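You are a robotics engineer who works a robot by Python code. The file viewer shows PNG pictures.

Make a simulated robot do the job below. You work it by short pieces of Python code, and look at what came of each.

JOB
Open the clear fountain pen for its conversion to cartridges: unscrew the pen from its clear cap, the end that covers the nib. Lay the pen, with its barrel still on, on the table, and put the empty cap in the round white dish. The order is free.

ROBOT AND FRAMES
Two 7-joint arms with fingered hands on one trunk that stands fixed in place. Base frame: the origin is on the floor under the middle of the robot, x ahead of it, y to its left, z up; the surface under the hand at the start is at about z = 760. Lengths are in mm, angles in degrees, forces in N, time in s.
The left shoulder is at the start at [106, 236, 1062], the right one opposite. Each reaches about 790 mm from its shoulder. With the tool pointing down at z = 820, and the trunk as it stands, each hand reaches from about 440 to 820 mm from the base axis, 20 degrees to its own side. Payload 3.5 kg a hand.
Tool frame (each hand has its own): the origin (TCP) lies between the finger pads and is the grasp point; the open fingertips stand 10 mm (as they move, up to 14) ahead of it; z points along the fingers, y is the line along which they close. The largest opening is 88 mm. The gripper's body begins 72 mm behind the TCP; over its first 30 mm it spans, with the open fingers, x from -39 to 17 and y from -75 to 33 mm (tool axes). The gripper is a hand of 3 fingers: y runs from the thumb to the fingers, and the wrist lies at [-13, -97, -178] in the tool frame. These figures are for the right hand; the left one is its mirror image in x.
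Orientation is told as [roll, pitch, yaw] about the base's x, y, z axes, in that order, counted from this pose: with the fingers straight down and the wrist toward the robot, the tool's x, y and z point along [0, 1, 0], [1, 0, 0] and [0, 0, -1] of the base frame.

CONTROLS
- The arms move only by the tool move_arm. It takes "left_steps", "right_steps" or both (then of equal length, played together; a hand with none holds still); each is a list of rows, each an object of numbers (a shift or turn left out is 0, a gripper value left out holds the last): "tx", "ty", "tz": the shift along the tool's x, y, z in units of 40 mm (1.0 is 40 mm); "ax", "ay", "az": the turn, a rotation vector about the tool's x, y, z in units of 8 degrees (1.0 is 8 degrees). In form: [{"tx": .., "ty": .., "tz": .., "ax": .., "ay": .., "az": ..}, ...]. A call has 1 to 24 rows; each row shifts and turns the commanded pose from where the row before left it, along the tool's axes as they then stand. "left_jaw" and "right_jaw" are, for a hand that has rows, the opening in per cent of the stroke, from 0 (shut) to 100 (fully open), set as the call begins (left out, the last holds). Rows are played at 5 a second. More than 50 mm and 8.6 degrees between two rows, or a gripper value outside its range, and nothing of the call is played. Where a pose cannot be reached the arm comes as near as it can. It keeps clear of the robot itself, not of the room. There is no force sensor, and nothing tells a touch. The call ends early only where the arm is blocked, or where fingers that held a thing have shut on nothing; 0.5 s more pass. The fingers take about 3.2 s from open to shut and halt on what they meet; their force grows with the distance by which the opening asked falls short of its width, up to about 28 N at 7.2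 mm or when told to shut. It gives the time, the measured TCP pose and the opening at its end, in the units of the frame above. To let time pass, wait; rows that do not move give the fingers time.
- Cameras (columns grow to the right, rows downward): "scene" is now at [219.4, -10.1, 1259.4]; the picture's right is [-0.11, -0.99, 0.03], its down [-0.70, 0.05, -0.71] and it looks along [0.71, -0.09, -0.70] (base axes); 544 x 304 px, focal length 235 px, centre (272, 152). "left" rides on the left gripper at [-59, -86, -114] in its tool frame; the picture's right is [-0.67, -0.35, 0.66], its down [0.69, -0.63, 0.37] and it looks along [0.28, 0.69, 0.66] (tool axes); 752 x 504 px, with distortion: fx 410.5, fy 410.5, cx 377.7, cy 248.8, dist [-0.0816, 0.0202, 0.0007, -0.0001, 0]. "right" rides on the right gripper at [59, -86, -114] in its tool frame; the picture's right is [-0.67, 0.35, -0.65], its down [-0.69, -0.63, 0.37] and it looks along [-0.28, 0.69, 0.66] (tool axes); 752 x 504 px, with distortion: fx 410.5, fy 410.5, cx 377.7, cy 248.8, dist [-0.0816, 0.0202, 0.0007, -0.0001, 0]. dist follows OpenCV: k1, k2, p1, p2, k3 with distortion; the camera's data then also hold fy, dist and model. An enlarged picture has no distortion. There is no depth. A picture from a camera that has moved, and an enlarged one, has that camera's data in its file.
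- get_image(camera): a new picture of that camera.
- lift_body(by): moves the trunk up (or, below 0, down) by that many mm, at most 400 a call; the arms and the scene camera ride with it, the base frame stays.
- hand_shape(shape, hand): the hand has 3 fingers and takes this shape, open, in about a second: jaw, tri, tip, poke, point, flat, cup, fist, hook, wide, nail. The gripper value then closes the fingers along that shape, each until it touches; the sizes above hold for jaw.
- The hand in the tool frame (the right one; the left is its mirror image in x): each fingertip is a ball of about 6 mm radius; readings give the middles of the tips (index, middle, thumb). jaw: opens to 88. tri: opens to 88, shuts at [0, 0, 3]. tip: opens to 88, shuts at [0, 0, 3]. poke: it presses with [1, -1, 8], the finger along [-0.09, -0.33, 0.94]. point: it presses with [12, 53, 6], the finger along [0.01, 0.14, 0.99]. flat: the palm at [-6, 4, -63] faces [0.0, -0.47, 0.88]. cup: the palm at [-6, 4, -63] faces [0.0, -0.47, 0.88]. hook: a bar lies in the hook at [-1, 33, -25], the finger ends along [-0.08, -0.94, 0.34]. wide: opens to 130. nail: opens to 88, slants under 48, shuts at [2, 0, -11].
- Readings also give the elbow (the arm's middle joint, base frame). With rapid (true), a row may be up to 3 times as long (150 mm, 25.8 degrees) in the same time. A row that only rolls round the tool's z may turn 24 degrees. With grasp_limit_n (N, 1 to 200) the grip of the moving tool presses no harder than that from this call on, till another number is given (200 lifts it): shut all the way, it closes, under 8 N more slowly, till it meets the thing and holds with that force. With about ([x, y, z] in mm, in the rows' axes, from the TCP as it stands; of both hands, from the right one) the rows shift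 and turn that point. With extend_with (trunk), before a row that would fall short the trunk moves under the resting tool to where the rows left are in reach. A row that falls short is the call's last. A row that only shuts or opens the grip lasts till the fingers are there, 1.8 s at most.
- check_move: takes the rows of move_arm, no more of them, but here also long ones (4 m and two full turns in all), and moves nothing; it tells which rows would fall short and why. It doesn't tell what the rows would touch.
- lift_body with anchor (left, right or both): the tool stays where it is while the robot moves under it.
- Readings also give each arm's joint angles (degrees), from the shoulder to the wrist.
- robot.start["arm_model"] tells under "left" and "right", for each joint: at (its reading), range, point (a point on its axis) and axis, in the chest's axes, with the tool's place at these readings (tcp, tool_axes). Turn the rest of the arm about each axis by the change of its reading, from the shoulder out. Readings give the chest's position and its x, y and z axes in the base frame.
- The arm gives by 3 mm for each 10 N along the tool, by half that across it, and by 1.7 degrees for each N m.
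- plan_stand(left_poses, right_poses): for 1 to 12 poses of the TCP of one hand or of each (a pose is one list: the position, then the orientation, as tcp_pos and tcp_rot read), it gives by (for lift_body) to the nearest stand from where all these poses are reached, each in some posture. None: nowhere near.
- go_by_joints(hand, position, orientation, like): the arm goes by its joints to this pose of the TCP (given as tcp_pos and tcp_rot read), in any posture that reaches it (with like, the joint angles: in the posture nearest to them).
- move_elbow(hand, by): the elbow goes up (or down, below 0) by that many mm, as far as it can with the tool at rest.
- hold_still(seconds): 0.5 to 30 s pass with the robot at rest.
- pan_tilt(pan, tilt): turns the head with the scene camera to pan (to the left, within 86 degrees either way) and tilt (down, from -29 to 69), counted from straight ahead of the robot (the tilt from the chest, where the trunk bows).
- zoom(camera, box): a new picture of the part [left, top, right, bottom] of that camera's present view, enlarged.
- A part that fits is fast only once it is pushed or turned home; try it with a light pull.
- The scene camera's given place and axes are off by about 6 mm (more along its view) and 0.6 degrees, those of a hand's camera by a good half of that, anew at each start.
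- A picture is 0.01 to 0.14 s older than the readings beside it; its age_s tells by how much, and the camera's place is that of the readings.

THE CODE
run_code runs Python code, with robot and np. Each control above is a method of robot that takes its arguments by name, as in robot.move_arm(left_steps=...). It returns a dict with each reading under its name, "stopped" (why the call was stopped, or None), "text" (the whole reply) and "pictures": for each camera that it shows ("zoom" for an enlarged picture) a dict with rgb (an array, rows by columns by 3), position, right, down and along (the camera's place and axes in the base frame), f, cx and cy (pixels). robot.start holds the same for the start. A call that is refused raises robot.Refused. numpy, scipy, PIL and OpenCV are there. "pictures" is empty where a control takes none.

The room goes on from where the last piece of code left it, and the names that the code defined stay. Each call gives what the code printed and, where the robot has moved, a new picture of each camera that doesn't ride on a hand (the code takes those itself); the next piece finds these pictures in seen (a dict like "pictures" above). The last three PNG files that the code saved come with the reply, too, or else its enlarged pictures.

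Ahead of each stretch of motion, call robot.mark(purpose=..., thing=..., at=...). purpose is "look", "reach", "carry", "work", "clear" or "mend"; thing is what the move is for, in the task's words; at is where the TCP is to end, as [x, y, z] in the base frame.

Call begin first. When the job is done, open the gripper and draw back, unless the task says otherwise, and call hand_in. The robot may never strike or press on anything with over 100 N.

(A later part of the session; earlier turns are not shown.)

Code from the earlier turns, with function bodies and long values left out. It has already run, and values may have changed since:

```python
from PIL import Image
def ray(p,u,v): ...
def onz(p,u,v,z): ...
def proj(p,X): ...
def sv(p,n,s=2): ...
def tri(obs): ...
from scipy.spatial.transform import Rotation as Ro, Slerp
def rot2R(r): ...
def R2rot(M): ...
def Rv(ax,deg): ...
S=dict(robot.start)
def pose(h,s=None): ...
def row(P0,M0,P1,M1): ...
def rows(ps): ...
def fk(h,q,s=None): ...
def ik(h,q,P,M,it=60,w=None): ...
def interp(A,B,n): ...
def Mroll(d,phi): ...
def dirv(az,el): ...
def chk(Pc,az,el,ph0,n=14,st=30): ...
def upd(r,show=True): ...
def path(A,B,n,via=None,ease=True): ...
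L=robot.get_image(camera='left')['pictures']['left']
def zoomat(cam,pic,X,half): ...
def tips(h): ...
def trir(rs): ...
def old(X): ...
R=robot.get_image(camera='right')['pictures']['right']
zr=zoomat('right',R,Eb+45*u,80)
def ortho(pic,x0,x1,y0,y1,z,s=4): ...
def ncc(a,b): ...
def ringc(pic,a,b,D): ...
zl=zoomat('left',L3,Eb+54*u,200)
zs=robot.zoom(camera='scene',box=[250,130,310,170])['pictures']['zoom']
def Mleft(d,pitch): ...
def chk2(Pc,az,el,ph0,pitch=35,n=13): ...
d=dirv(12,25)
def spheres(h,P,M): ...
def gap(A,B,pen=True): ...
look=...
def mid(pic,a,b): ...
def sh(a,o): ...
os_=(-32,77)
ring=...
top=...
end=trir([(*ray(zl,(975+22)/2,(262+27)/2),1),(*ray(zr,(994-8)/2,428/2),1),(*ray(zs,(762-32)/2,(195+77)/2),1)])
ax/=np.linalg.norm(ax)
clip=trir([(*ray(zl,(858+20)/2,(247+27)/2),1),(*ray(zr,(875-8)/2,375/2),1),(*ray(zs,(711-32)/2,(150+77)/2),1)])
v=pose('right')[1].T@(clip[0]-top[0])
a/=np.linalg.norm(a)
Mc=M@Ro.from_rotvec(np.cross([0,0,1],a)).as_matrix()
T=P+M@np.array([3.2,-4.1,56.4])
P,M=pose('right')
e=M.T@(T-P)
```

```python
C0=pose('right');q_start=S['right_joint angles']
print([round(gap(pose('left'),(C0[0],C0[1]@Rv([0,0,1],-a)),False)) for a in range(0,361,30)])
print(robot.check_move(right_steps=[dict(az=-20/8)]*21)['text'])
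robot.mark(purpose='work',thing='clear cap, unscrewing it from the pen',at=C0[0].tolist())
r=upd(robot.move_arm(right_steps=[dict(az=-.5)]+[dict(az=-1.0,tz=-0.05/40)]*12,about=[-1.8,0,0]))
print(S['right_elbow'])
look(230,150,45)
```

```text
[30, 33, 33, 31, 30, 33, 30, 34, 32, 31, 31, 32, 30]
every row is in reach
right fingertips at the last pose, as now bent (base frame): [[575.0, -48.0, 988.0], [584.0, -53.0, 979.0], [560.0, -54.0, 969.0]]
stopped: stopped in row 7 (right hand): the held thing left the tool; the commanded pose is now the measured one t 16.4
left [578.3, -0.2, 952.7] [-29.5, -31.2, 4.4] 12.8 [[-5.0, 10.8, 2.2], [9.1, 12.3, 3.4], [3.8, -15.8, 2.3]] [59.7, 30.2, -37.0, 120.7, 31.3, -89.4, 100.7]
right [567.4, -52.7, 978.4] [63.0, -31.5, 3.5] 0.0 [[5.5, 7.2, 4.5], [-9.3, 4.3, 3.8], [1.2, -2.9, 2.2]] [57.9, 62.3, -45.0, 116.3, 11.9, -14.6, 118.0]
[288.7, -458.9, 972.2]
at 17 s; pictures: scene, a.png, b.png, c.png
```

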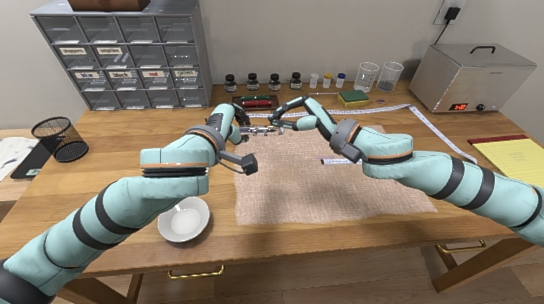

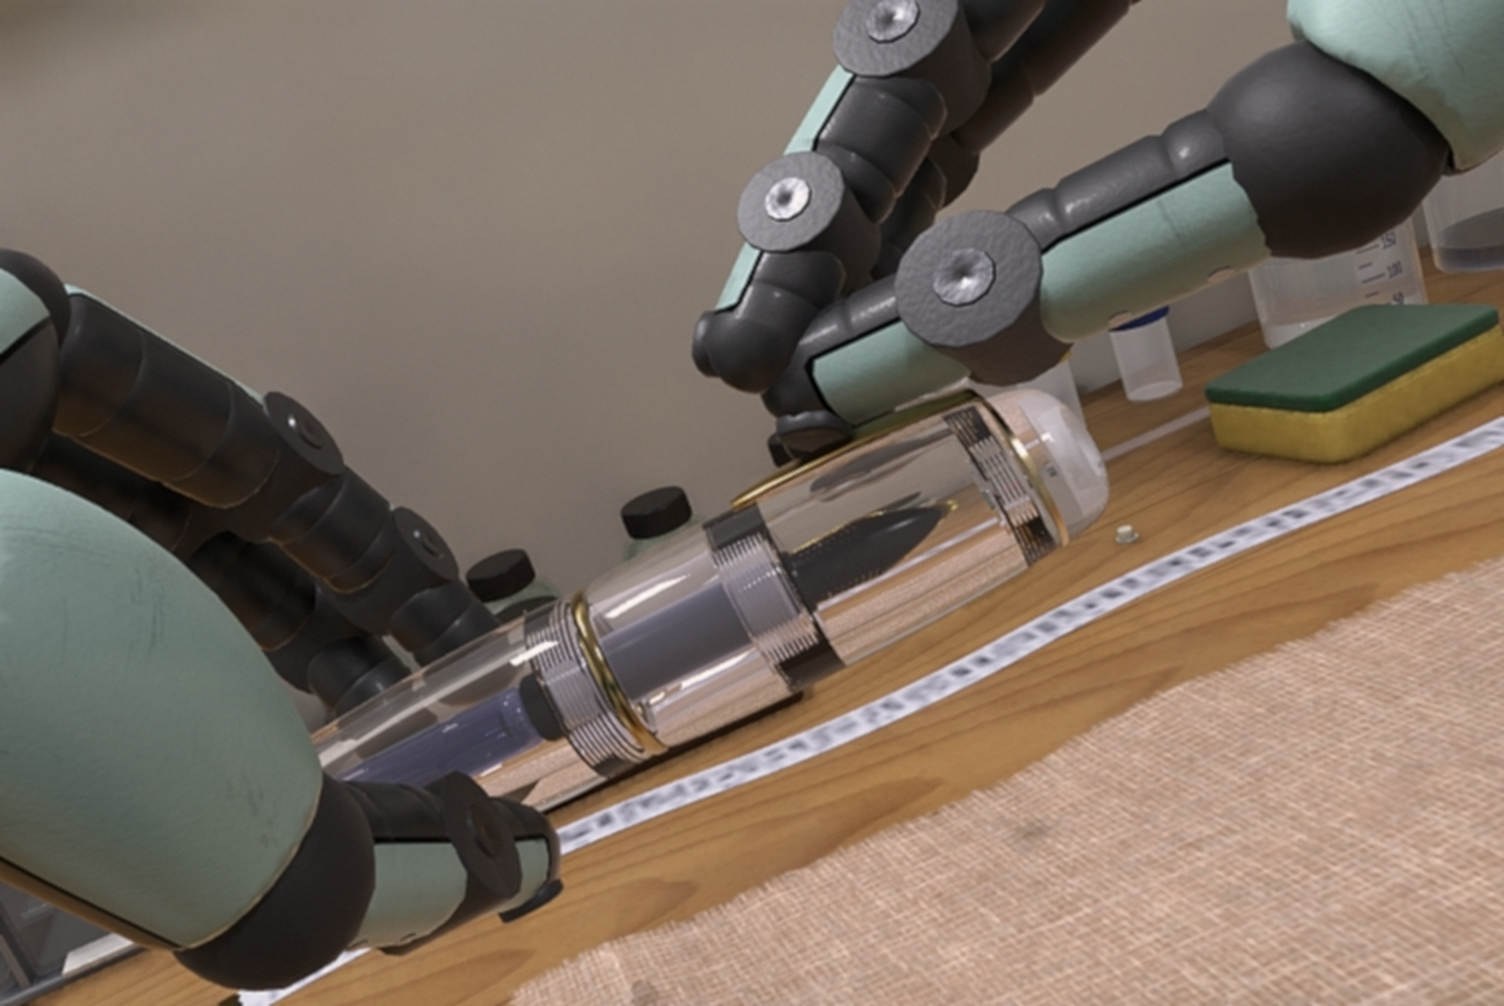

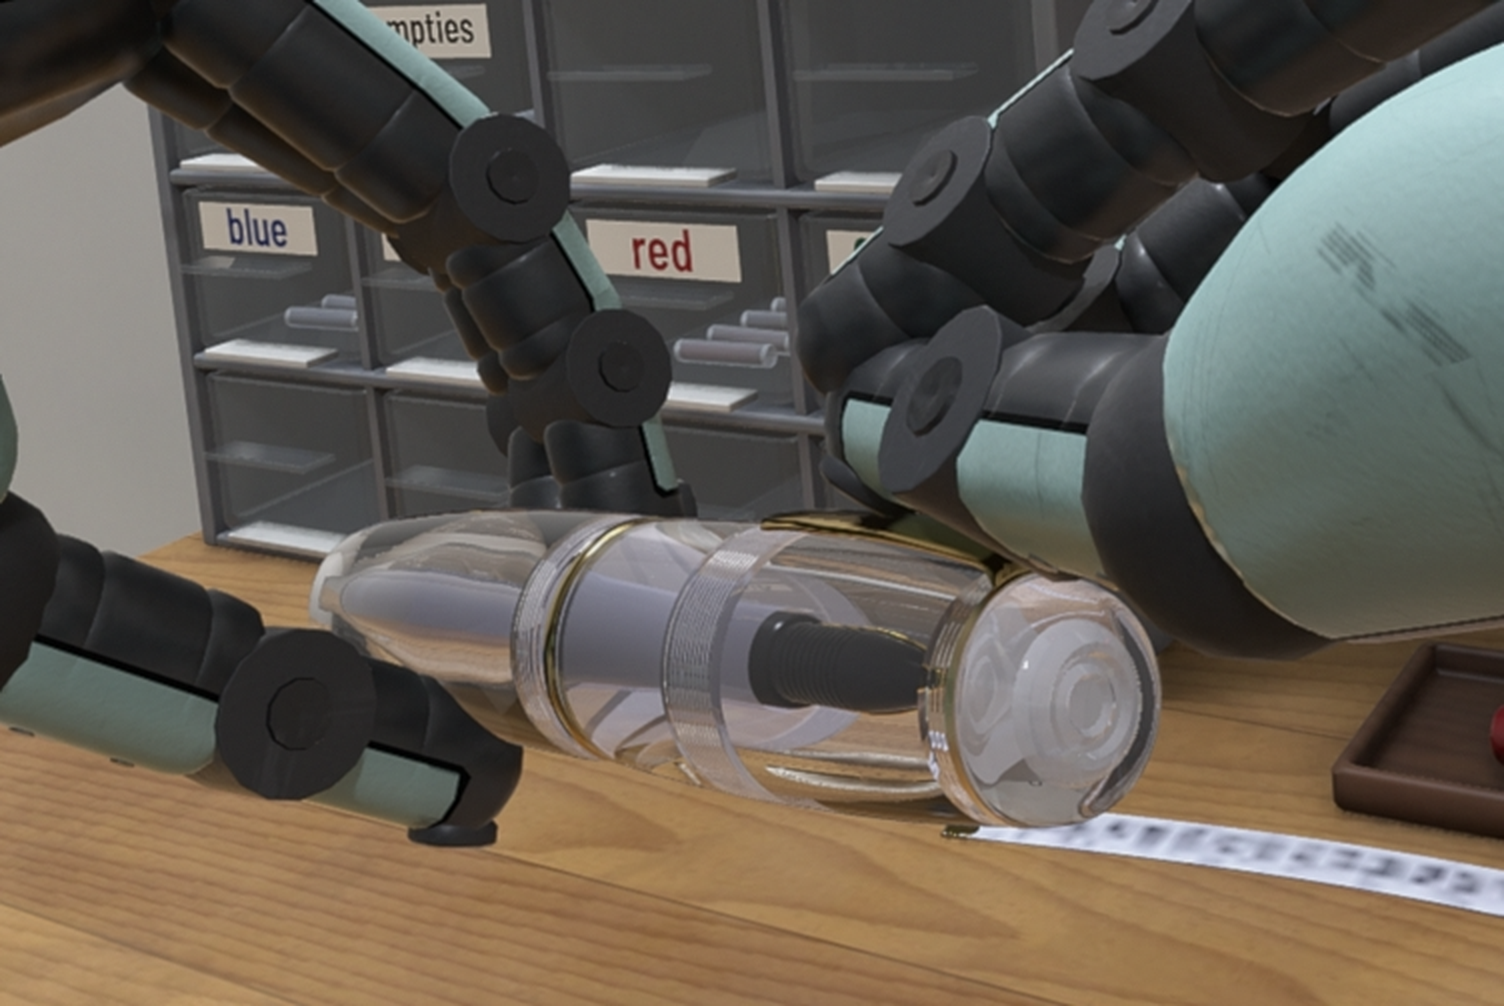

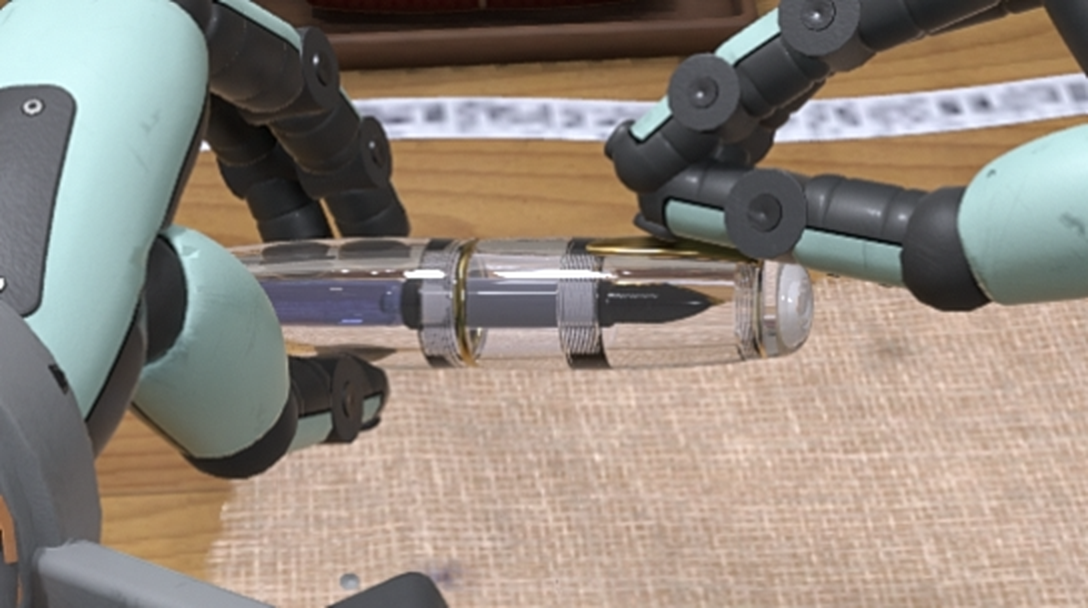

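```python
P,M=pose('right');T=P+M@np.array([3,4,-34.])
robot.mark(purpose='mend',thing='clear cap that slipped from the fingers',at=T.tolist())
r=upd(robot.move_arm(right_steps=rows(path((P,M),(T,M),6,via=[P+M@np.array([7,10,-10.])]))))
look(200,150,40)
```

```text
stopped: None t 18.6
left [578.3, -0.3, 952.8] [-29.5, -31.2, 4.4] 12.8 [[-4.3, 12.3, 3.3], [8.1, 9.9, 1.9], [-5.1, -15.0, 1.8]] [59.7, 30.2, -37.0, 120.7, 31.3, -89.4, 100.7]
right [563.5, -81.0, 996.2] [63.3, -31.3, 3.3] 0.0 [[4.4, 1.9, 3.4], [-10.9, 1.3, 2.6], [-2.5, 2.7, 0.1]] [57.2, 68.5, -43.1, 118.0, 14.2, -11.1, 118.4]
at 19 s; pictures: scene, a.png, b.png, c.png
```

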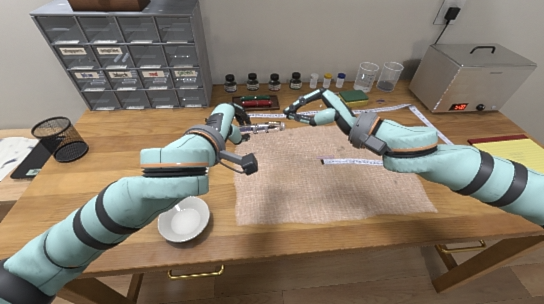

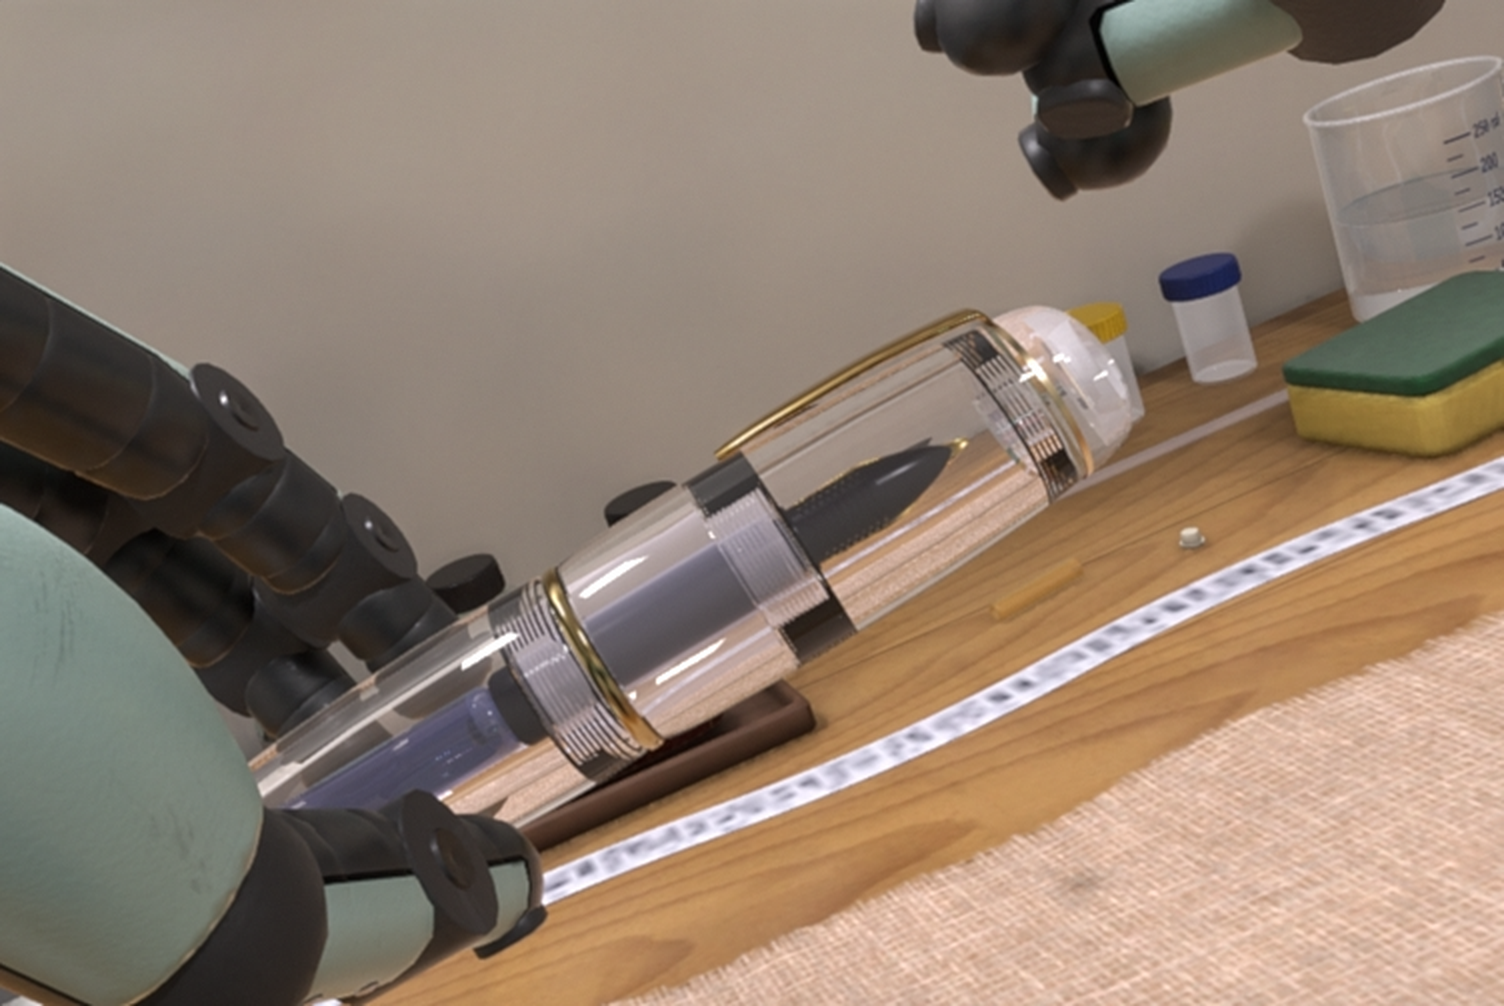

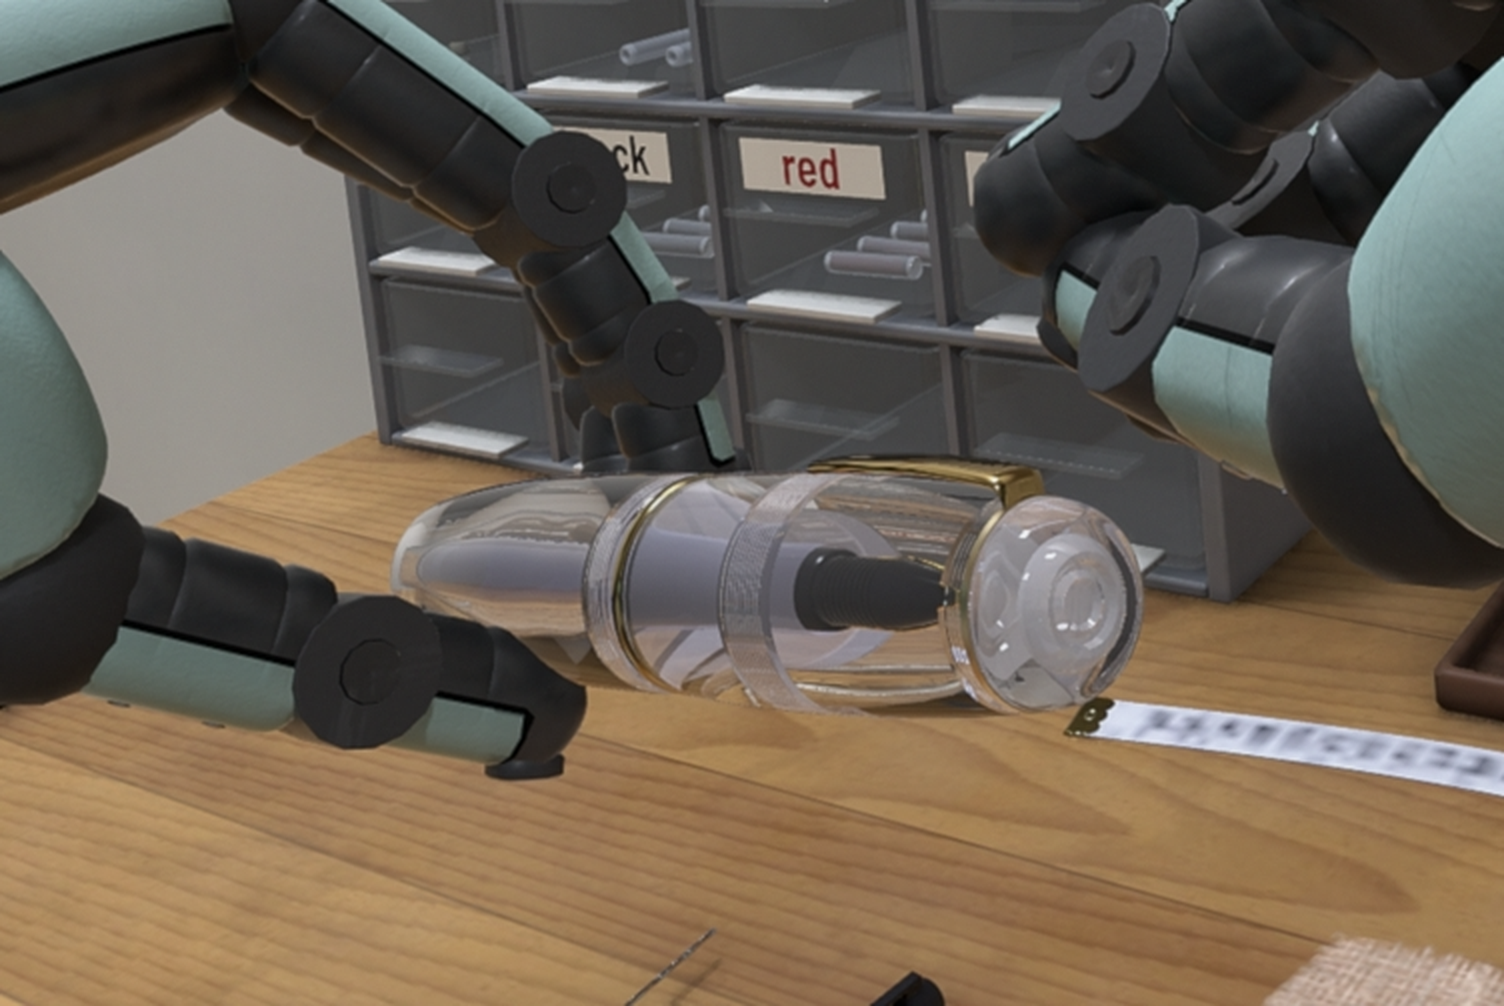

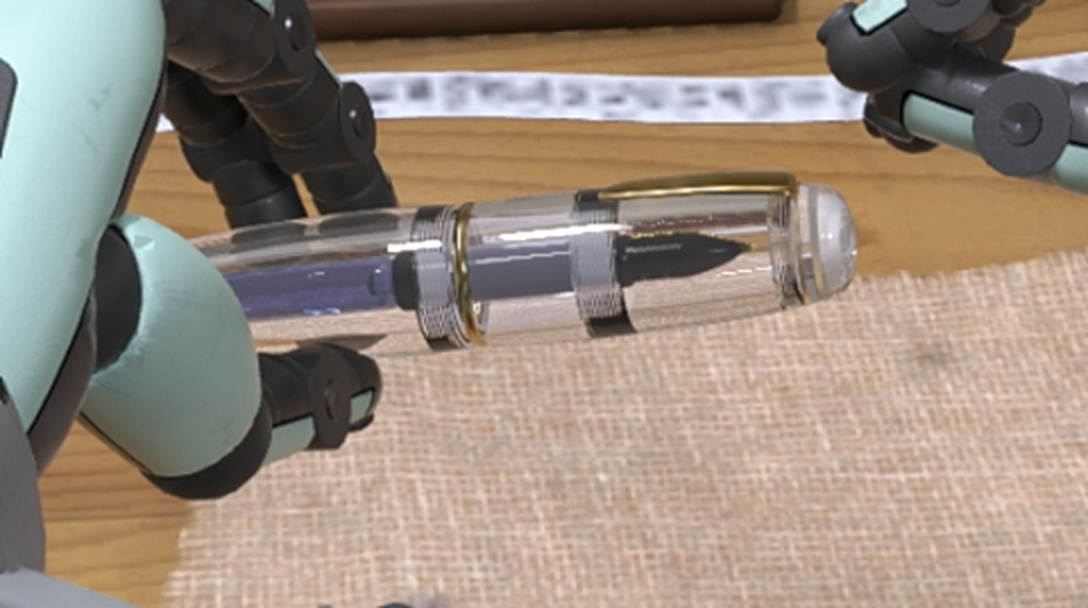

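```python
hist=[dict(zl=zl,zr=zr,zs=zs,S=dict(S))]
Pl_,Ml_=pose('left')
def clipang(ring,top,clip):
    a=ring-top;a/=np.linalg.norm(a);y=Ml_[:,1]-a*(a@Ml_[:,1]);y/=np.linalg.norm(y);z=np.cross(a,y);v=clip-top
    return np.degrees(np.arctan2(-v@z,v@y))
print('old clip angle',clipang(ring[0],top[0],clip[0]))
for nm,pic in(('zl',zl),('zr',zr),('zs',zs)):
    print(nm,pic['f'],'L',[(proj(pic,t)*2).round() for t in tips('left')],'R',[(proj(pic,t)*2).round() for t in tips('right')])
def cl(a):
    k=zl['f']/715;w=np.clip((a[0]-560)/400,0,1.5);return (a[0]+k*(6+14*w),a[1]+k*27.5)
def cr(a): return (a[0]-9*zr['f']/1040,a[1])
def cs(a): k=zs['f']/1278;return (a[0]-32*k,a[1]+77*k)
def ob(pic,c,a):
    return mid(pic,c(a[0]),c(a[1])) if isinstance(a[0],tuple) else (*ray(pic,c(a)[0]/2,c(a)[1]/2),1)
def T3(l=None,r=None,s=None): return trir([ob(p_,c,a) for p_,c,a in((zl,cl,l),(zr,cr,r),(zs,cs,s)) if a is not None])
ring=T3(((551,569),(660,746)),((697,477),(676,692)),((470,203),(484,344)))
top=T3(((985,318),(1090,480)),((1028,500),(1020,712)),((802,185),(815,303)))
end=T3((1106,358),(1088,598),(848,240));clip=T3((974,314),(1020,472),(791,180))
for nm,X in(('ring',ring),('top',top),('end',end),('clip',clip)):
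    print(nm,X,[pose(h)[1].T@(X[0]-pose(h)[0]) for h in('left','right')])
ax=ring[0]-top[0];print(np.linalg.norm(ax));ax/=np.linalg.norm(ax);print(ax,[pose(h)[1].T@ax for h in('left','right')])
print('new clip angle',clipang(ring[0],top[0],clip[0]))
z1=zoomat('left',L,top[0]+15*ax,65);z2=zoomat('right',R,Pl_,65);sv(z1,'a.png');sv(z2,'b.png')
```

```text
old clip angle 39.083119299173
zl 734.8 L [array([432., 683.]), array([355., 768.]), array([533., 875.])] R [array([1057.,   46.]), array([1122.,  144.]), array([1107.,   62.])]
zr 980.5 L [array([675., 482.]), array([604., 515.]), array([529., 696.])] R [array([1043.,  235.]), array([1176.,  360.]), array([1132.,  273.])]
zs 1597.9 L [array([313., 295.]), array([237., 328.]), array([334., 467.])] R [array([830., 158.]), array([869., 194.]), array([867., 162.])]
ring (array([572.73, -21.76, 957.27]), [0.5, 0.1, 0.5]) [array([-21.97,  -3.84,   3.75]), array([-9.24, -9.44, 70.26])]
top (array([565.65, -68.65, 966.25]), [0.7, 0.3, 0.8]) [array([-68.69,  -8.3 ,  15.02]), array([-18.71, -13.12,  23.07])]
end (array([565.05, -75.05, 967.58]), [0.2, 0.8, 0.6]) [array([-75.04,  -8.55,  16.65]), array([-20.1 , -13.26,  16.66])]
clip (array([569.24, -66.45, 975.48]), [0.5, 0.7, 0.7]) [array([-69.95,  -0.32,   8.89]), array([-12.49,  -5.15,  22.17])]
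48.2684082744026
[ 0.15  0.97 -0.19] [array([ 0.97,  0.09, -0.23]), array([0.2 , 0.08, 0.98])]
new clip angle 38.279356571282264
at 19 s; pictures: a.png, b.png
```

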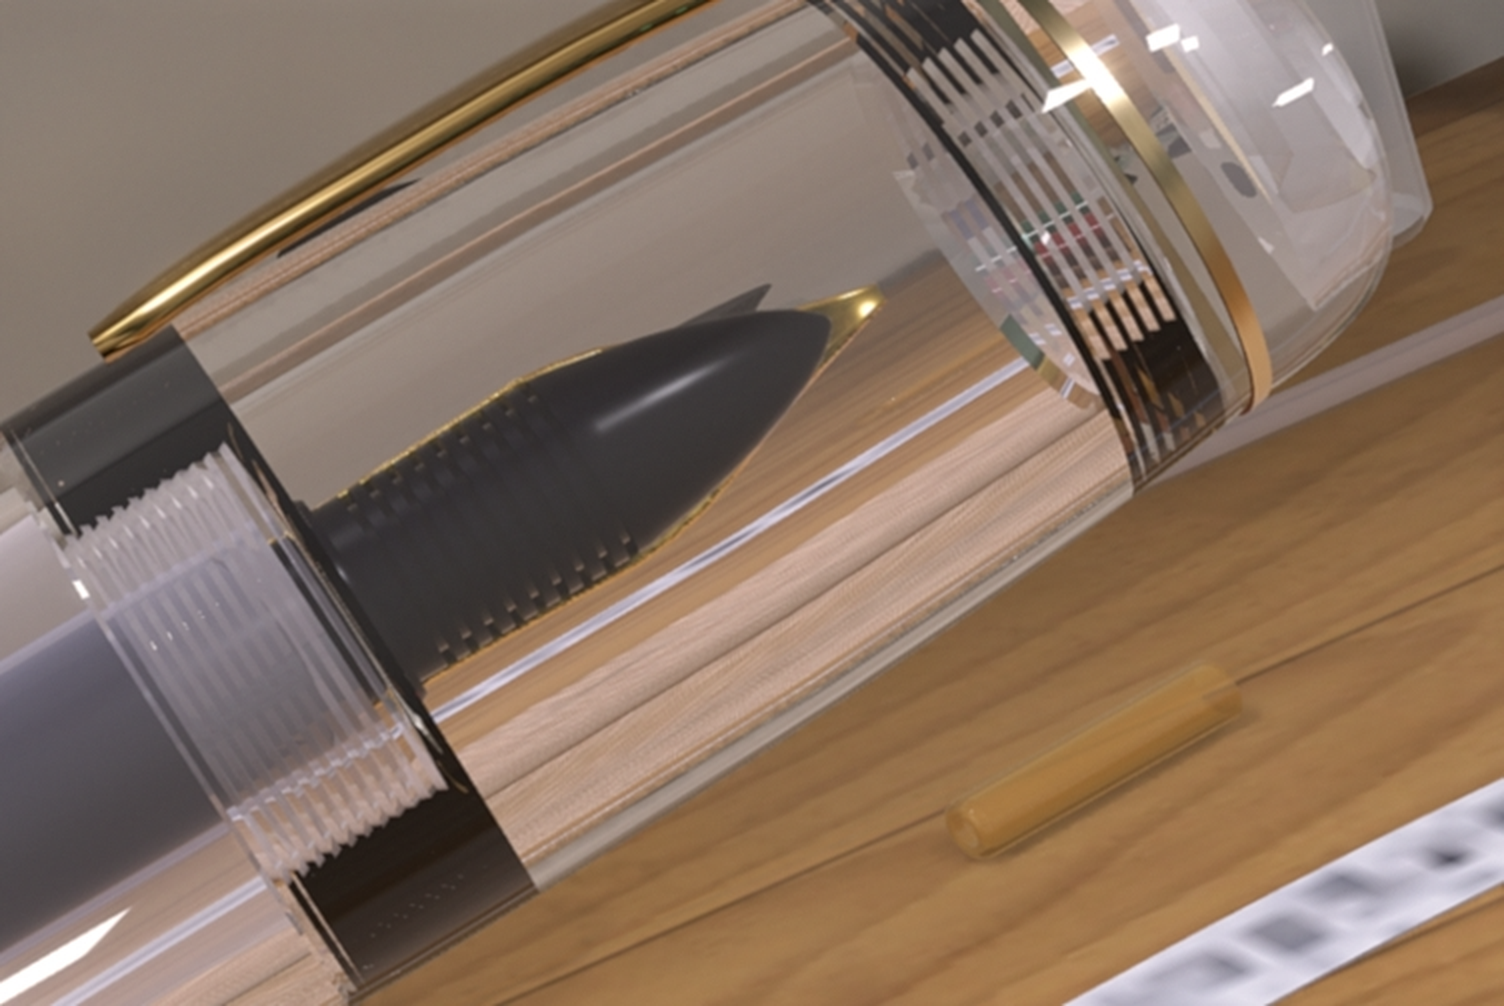

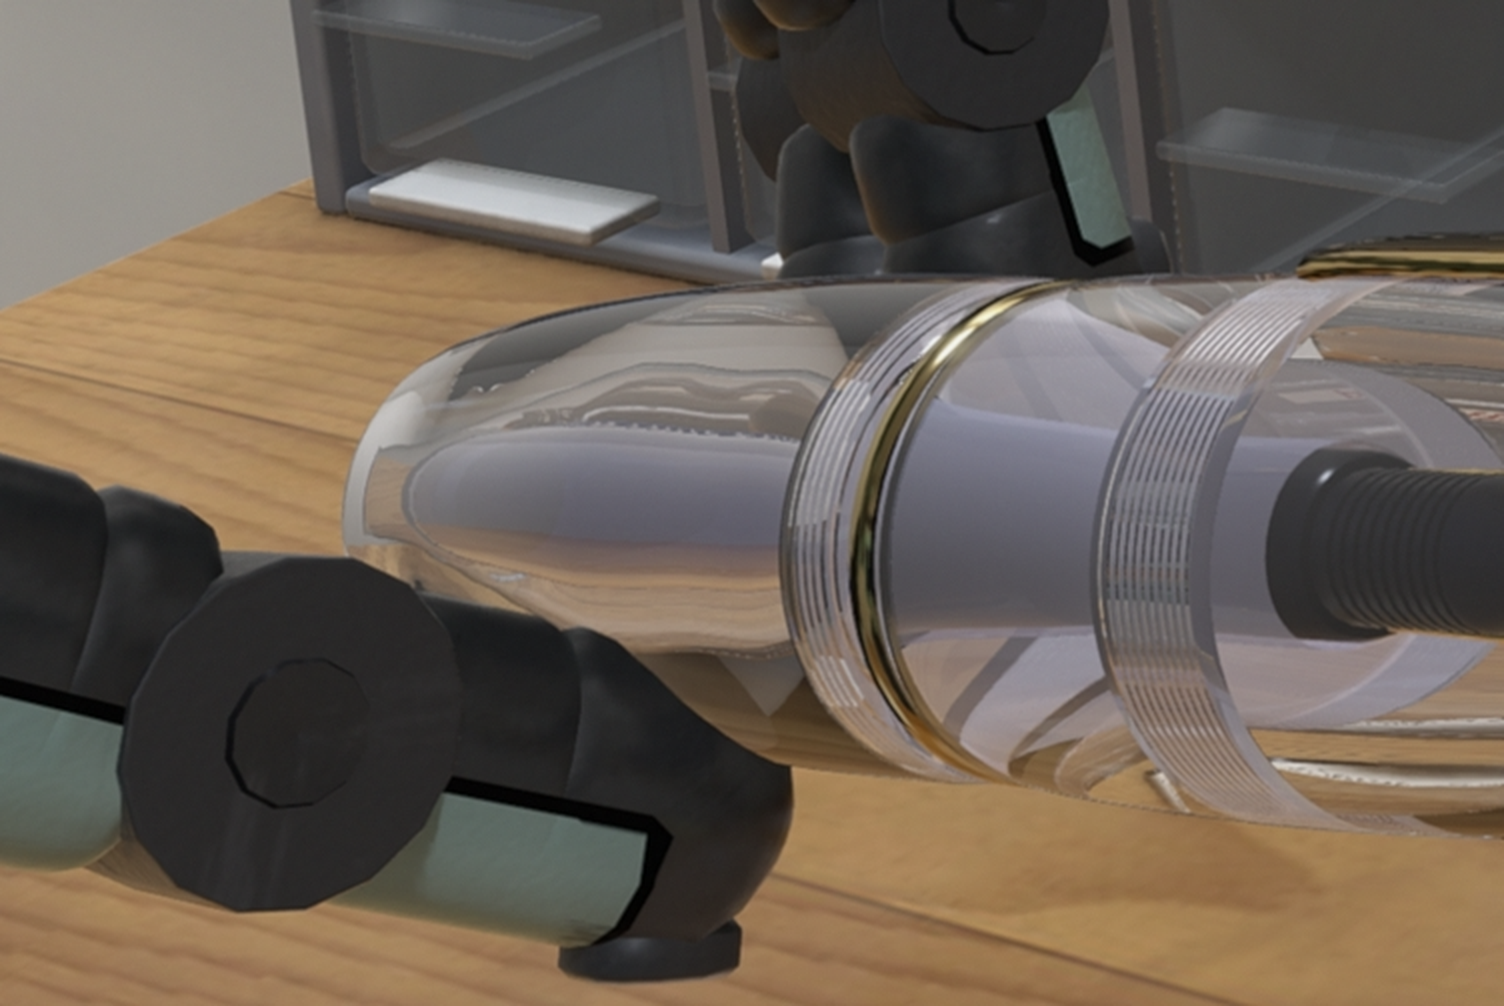

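```python
ims=[]
for i in range(4):
    r=robot.hold_still(seconds=0.5) if i%2 else robot.get_image(camera='left')
    upd(r,False);print(r.get('t'),r.get('left_opening'),r.get('left_fingertips'),r.get('right_fingertips'))
    ims.append(zoomat('left',L,Pl_-10*Ml_[:,0],110)['rgb'])
Image.fromarray(np.vstack([np.hstack(ims[:2]),np.hstack(ims[2:])])).save('a.png')
```

```text
None None None None
19.8 12.4 [[-6.7, 12.2, 3.3], [9.4, 13.0, 2.8], [0.9, -15.2, 2.1]] [[7.5, 4.3, 4.4], [-10.2, -0.4, 3.2], [-0.7, 0.2, 0.3]]
None None None None
20.3 12.7 [[-6.7, 12.2, 3.3], [9.4, 13.0, 2.8], [0.9, -15.2, 2.1]] [[7.5, 4.3, 4.4], [-10.2, -0.4, 3.2], [-1.3, -0.3, -0.9]]
at 20 s; pictures: scene, a.png
```

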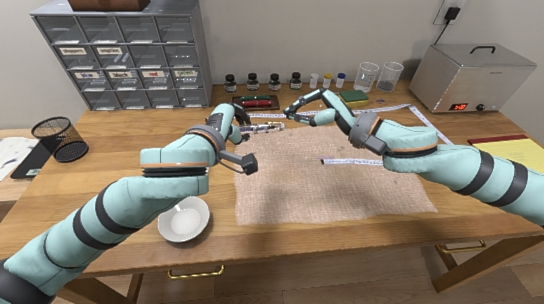

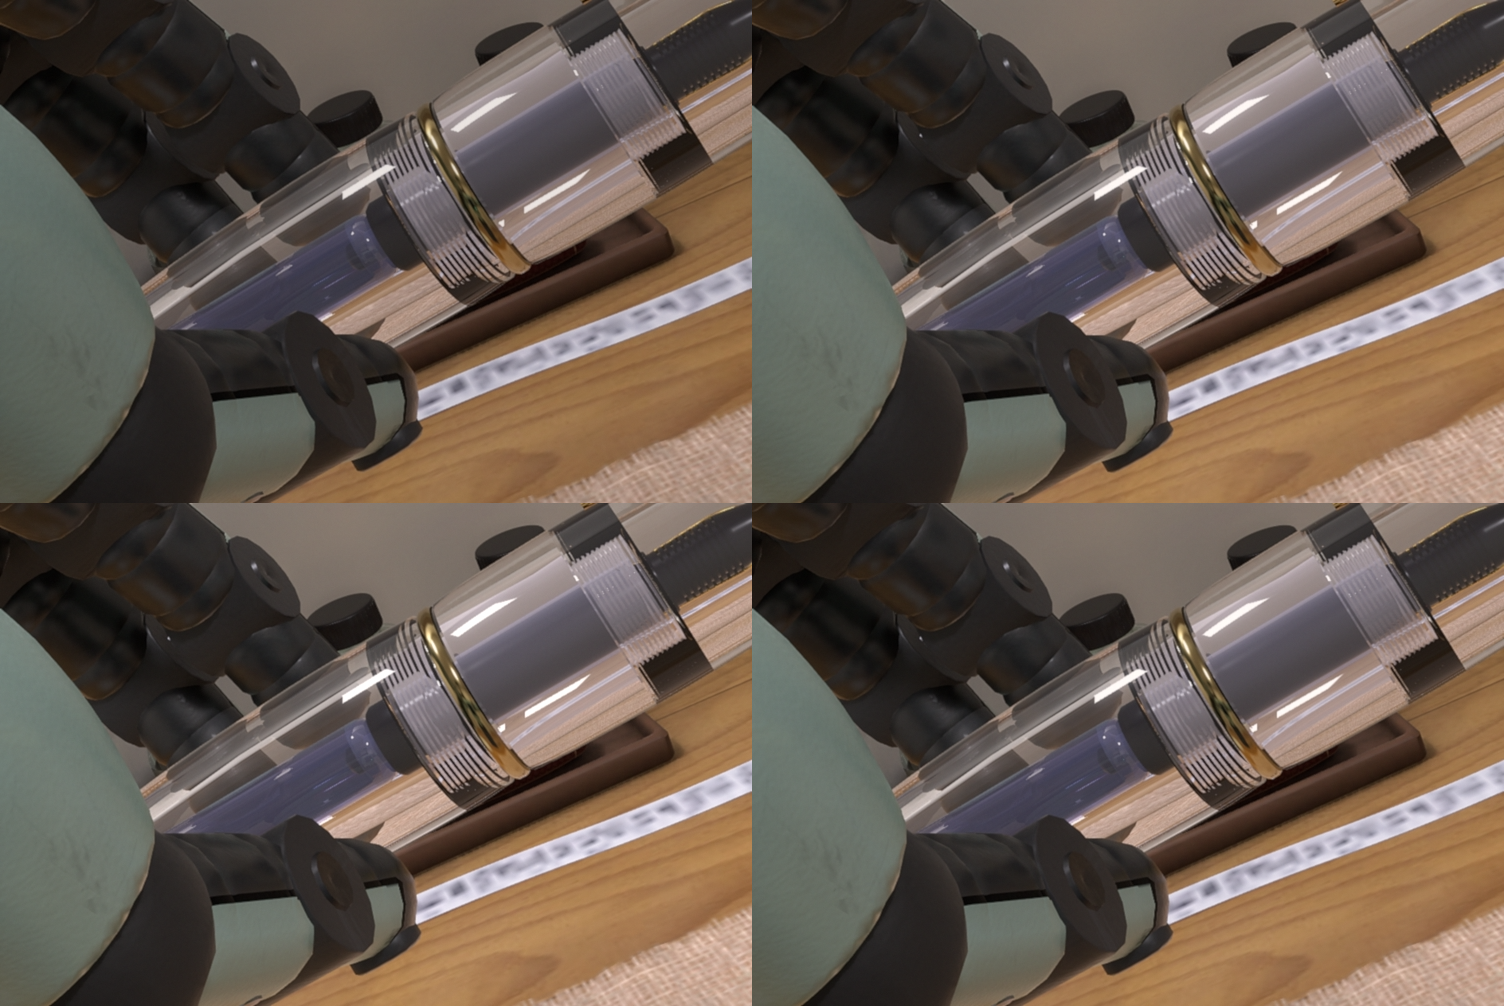

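```python
sph=np.array([[5,17,0,9],[-9,17,0,9],[0,-17,0,9],[4,25,-18,10],[-11,25,-18,10],[0,-24,-16,11],[0,-29,-35,13],[3,32,-38,11],[-14,32,-38,11],[0,-28,-58,21],[-6,28,-62,24],[-9,8,-80,31],[-10,-25,-95,33],[-13,-55,-125,46],[-13,-76,-152,48],[-13,-97,-178,50],[62,-92,-120,27],[42,-75,-122,16]],float)
def Mx(ax,p,b): return Mleft(ax,p)@Rv([0,1,0],b)
def rotab(A,c,ax,deg): Q=Rv(ax,deg);return (c+Q@(A[0]-c),Q@A[1])
def gripx(p,b=15,s=11.5):
    M=Mx(ax,p,b);return (ring[0]-s*ax-M@np.array([0,-.5,-1.]),M)
def gaps(A,B):
    a,ra=spheres('left',*A);b,rb=spheres('right',*B);D=np.linalg.norm(a[:,None]-b[None],axis=2)-ra[:,None]-rb[None]
    return round(D[:13,:13].min()),round(min(D[13:].min(),D[:,13:].min())),round((b[:,2]-rb).min())
for b in(15,22):print(b,[(p_,gaps(pose('left'),gripx(p_,b))) for p_ in range(40,121,10)])
c=ring[0]
q=S['right_joint angles']
for P_,M_ in interp(pose('right'),gripx(65,20),15):q,e=ik('right',q,P_,M_)
for p_ in range(65,160,15):
    q,e=ik('right',q,*gripx(p_,20));f=fk('right',q)[2];print(p_,q.round(0),round(e,3),f[3].round(0),f[5].round(0))
q=S['left_joint angles']
for a in range(0,91,15):
    q,e=ik('left',q,*rotab(pose('left'),c,ax,a));f=fk('left',q)[2];print(a,q.round(0),round(e,3),f[3].round(0),f[5].round(0))
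print(robot.check_move(left_steps=rows([rotab(pose('left'),c,ax,a) for a in range(0,101,10)]))['text'])
print(robot.check_move(right_steps=rows([pose('right')]+[gripx(a,20) for a in range(65,160,10)]))['text'])
```

```text
15 [(40, (8, -30, 939)), (50, (8, -22, 937)), (60, (9, -8, 913)), (70, (10, 10, 887)), (80, (12, 28, 855)), (90, (13, 32, 825)), (100, (15, 40, 798)), (110, (17, 47, 775)), (120, (18, 53, 756))]
22 [(40, (8, -31, 939)), (50, (9, -7, 937)), (60, (10, 4, 918)), (70, (11, 20, 888)), (80, (12, 34, 858)), (90, (14, 38, 829)), (100, (15, 45, 803)), (110, (17, 50, 781)), (120, (18, 55, 764))]
65 [ 61.  39. -58. 123.  -9. -89. 103.] 0.0 [ 332. -358.  902.] [375. -79. 954.]
80 [ 61.  41. -65. 118. -32. -83. 112.] 0.0 [ 328. -371.  906.] [384. -89. 907.]
95 [ 62.  42. -71. 110. -53. -82. 124.] 0.0 [ 328. -374.  909.] [ 406. -101.  865.]
110 [ 63.  41. -74.  99. -70. -86. 137.] 0.001 [ 333. -367.  910.] [ 439. -112.  830.]
125 [ 65.  38. -76.  86. -83. -94. 149.] 0.0 [ 340. -352.  909.] [ 479. -123.  804.]
140 [  67.   34.  -75.   71.  -92. -106.  162.] 0.0 [ 350. -327.  908.] [ 525. -133.  790.]
155 [  72.   34.  -79.   65.  -94. -115.  162.] 0.104 [ 362. -322.  927.] [ 553. -149.  799.]
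0 [ 60.  30. -37. 120.  31. -88. 100.] 0.0 [336. 324. 887.] [ 411.   86. 1030.]
15 [ 66.  30. -32. 114.  55. -99. 100.] 0.0 [356. 313. 912.] [ 441.   89. 1071.]
30 [  72.   29.  -30.  105.   75. -108.  101.] 0.0 [374. 302. 942.] [ 479.   90. 1105.]
45 [  79.   29.  -30.   92.   94. -116.  102.] 0.0 [390. 288. 973.] [ 525.   87. 1127.]
60 [  86.   27.  -33.   76.  110. -123.  101.] 0.0 [ 401.  268. 1004.] [ 575.   82. 1137.]
75 [  93.   23.  -36.   56.  126. -132.  100.] 0.0 [ 408.  234. 1036.] [ 626.   73. 1133.]
90 [ 109.   10.  -41.   11.  138. -143.   86.] 0.005 [ 397.  145. 1096.] [ 671.   64. 1117.]
left hand would fall short: row 10 (row 10: the arm is stretched; short by 0.0 mm and 10.0 degrees; the last pose is in reach with the trunk moved by -100.0 mm; with extend_with the robot looks for a place from which the rows are in reach)
left fingertips at the last pose, as now bent (base frame): [[577.0, -8.0, 940.0], [576.0, 7.0, 936.0], [567.0, 3.0, 964.0]]
every row is in reach
right fingertips at the last pose, as now bent (base frame): [[568.0, -26.0, 962.0], [572.0, -42.0, 968.0], [570.0, -36.0, 961.0]]
at 20 s; pictures: scene
```

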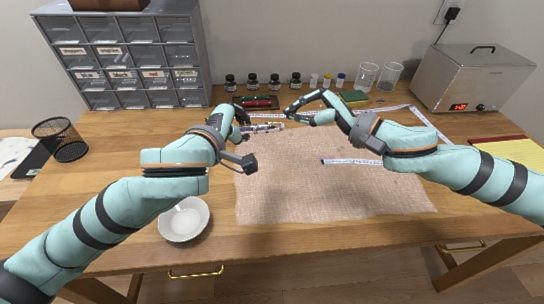

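```python
def pengap(B,op=22):
    f=np.array([[5,op+6,3],[-9,op+6,3],[0,-op-6,3],[0,0,3],[0,op+12,-20],[0,-op-12,-20]]);b=B[0]+f@B[1].T
    pts=ring[0]-np.outer(np.arange(-45,50,5),ax)
    return round(np.linalg.norm(b[:,None]-pts[None],axis=2).min()-18)
Gx=gripx(72,20);pre=(Gx[0]-36*Gx[1][:,2],Gx[1])
A=pose('right');pr=path(A,pre,13,via=[A[0]+[-40,-8,-5]])
print([gaps(pose('left'),b)[:2]+(pengap(b),) for b in pr])
c=robot.check_move(right_steps=rows(pr));print(c['text'])
if 'every row' in c['text'] and min(min(gaps(pose('left'),b)[:2]) for b in pr)>12:
    robot.mark(purpose='mend',thing='clear cap, to grip it anew crosswise',at=Gx[0].tolist())
    r=upd(robot.move_arm(right_steps=rows(pr),right_jaw=48));print(pre[0],S['right_elbow'])
    look(260,170,45)
```

```text
[(70, 108, 14), (71, 104, 14), (73, 94, 15), (73, 84, 16), (72, 74, 16), (70, 65, 17), (67, 56, 17), (64, 49, 16), (60, 43, 16), (54, 39, 15), (48, 37, 15), (40, 26, 14), (32, 13, 13), (28, 7, 12)]
every row is in reach
right fingertips at the last pose, as now bent (base frame): [[542.0, -32.0, 974.0], [543.0, -50.0, 972.0], [537.0, -42.0, 972.0]]
at 20 s; pictures: scene
```

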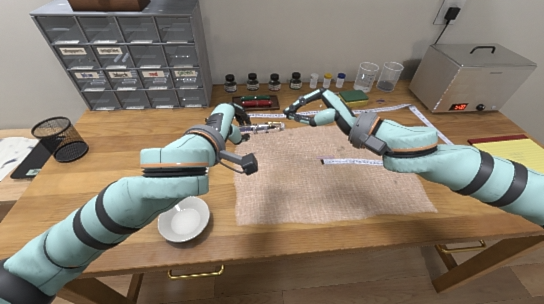

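```python
Gx=gripx(75,20);pre=(Gx[0]-30*Gx[1][:,2]-18*ax,Gx[1])
A=pose('right');pr=path(A,pre,13,via=[A[0]+[-30,-8,-5]])
print([gaps(pose('left'),b)[:2]+(pengap(b),) for b in pr+path(pre,Gx,4)])
c=robot.check_move(right_steps=rows(pr));print(c['text'])
if 'every row' in c['text'] and min(min(gaps(pose('left'),b)[:2]) for b in pr)>12:
    robot.mark(purpose='mend',thing='clear cap, to grip it anew crosswise',at=Gx[0].tolist())
    r=upd(robot.move_arm(right_steps=rows(pr),right_jaw=48));print(pre[0],S['right_elbow'])
    look(260,170,45)
```

```text
[(70, 108, 14), (71, 104, 14), (73, 94, 14), (74, 84, 15), (73, 74, 15), (71, 66, 15), (69, 58, 14), (67, 51, 13), (64, 47, 12), (61, 44, 11), (57, 45, 9), (52, 38, 8), (47, 28, 7), (44, 23, 6), (44, 23, 6), (39, 23, 2), (29, 25, -8), (18, 27, -17), (11, 27, -14)]
every row is in reach
right fingertips at the last pose, as now bent (base frame): [[544.0, -49.0, 974.0], [545.0, -66.0, 972.0], [540.0, -58.0, 972.0]]
stopped: None t 23.4
left [578.2, 0.2, 952.8] [-29.5, -31.2, 4.5] 12.7 [[-6.7, 12.2, 3.3], [8.7, 11.9, 2.9], [0.3, -15.1, 2.0]] [59.7, 30.2, -37.0, 120.6, 31.2, -89.4, 100.7]
right [538.4, -56.7, 974.1] [-16.8, -71.6, 26.8] 43.3 [[5.2, 26.9, 2.7], [-9.6, 26.8, 2.4], [1.0, -28.8, 1.8]] [51.4, 41.8, -54.8, 130.1, -26.1, -81.2, 98.4]
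[541.26 -54.76 972.01] [294.9, -389.5, 879.6]
at 23 s; pictures: scene, a.png, b.png, c.png
```

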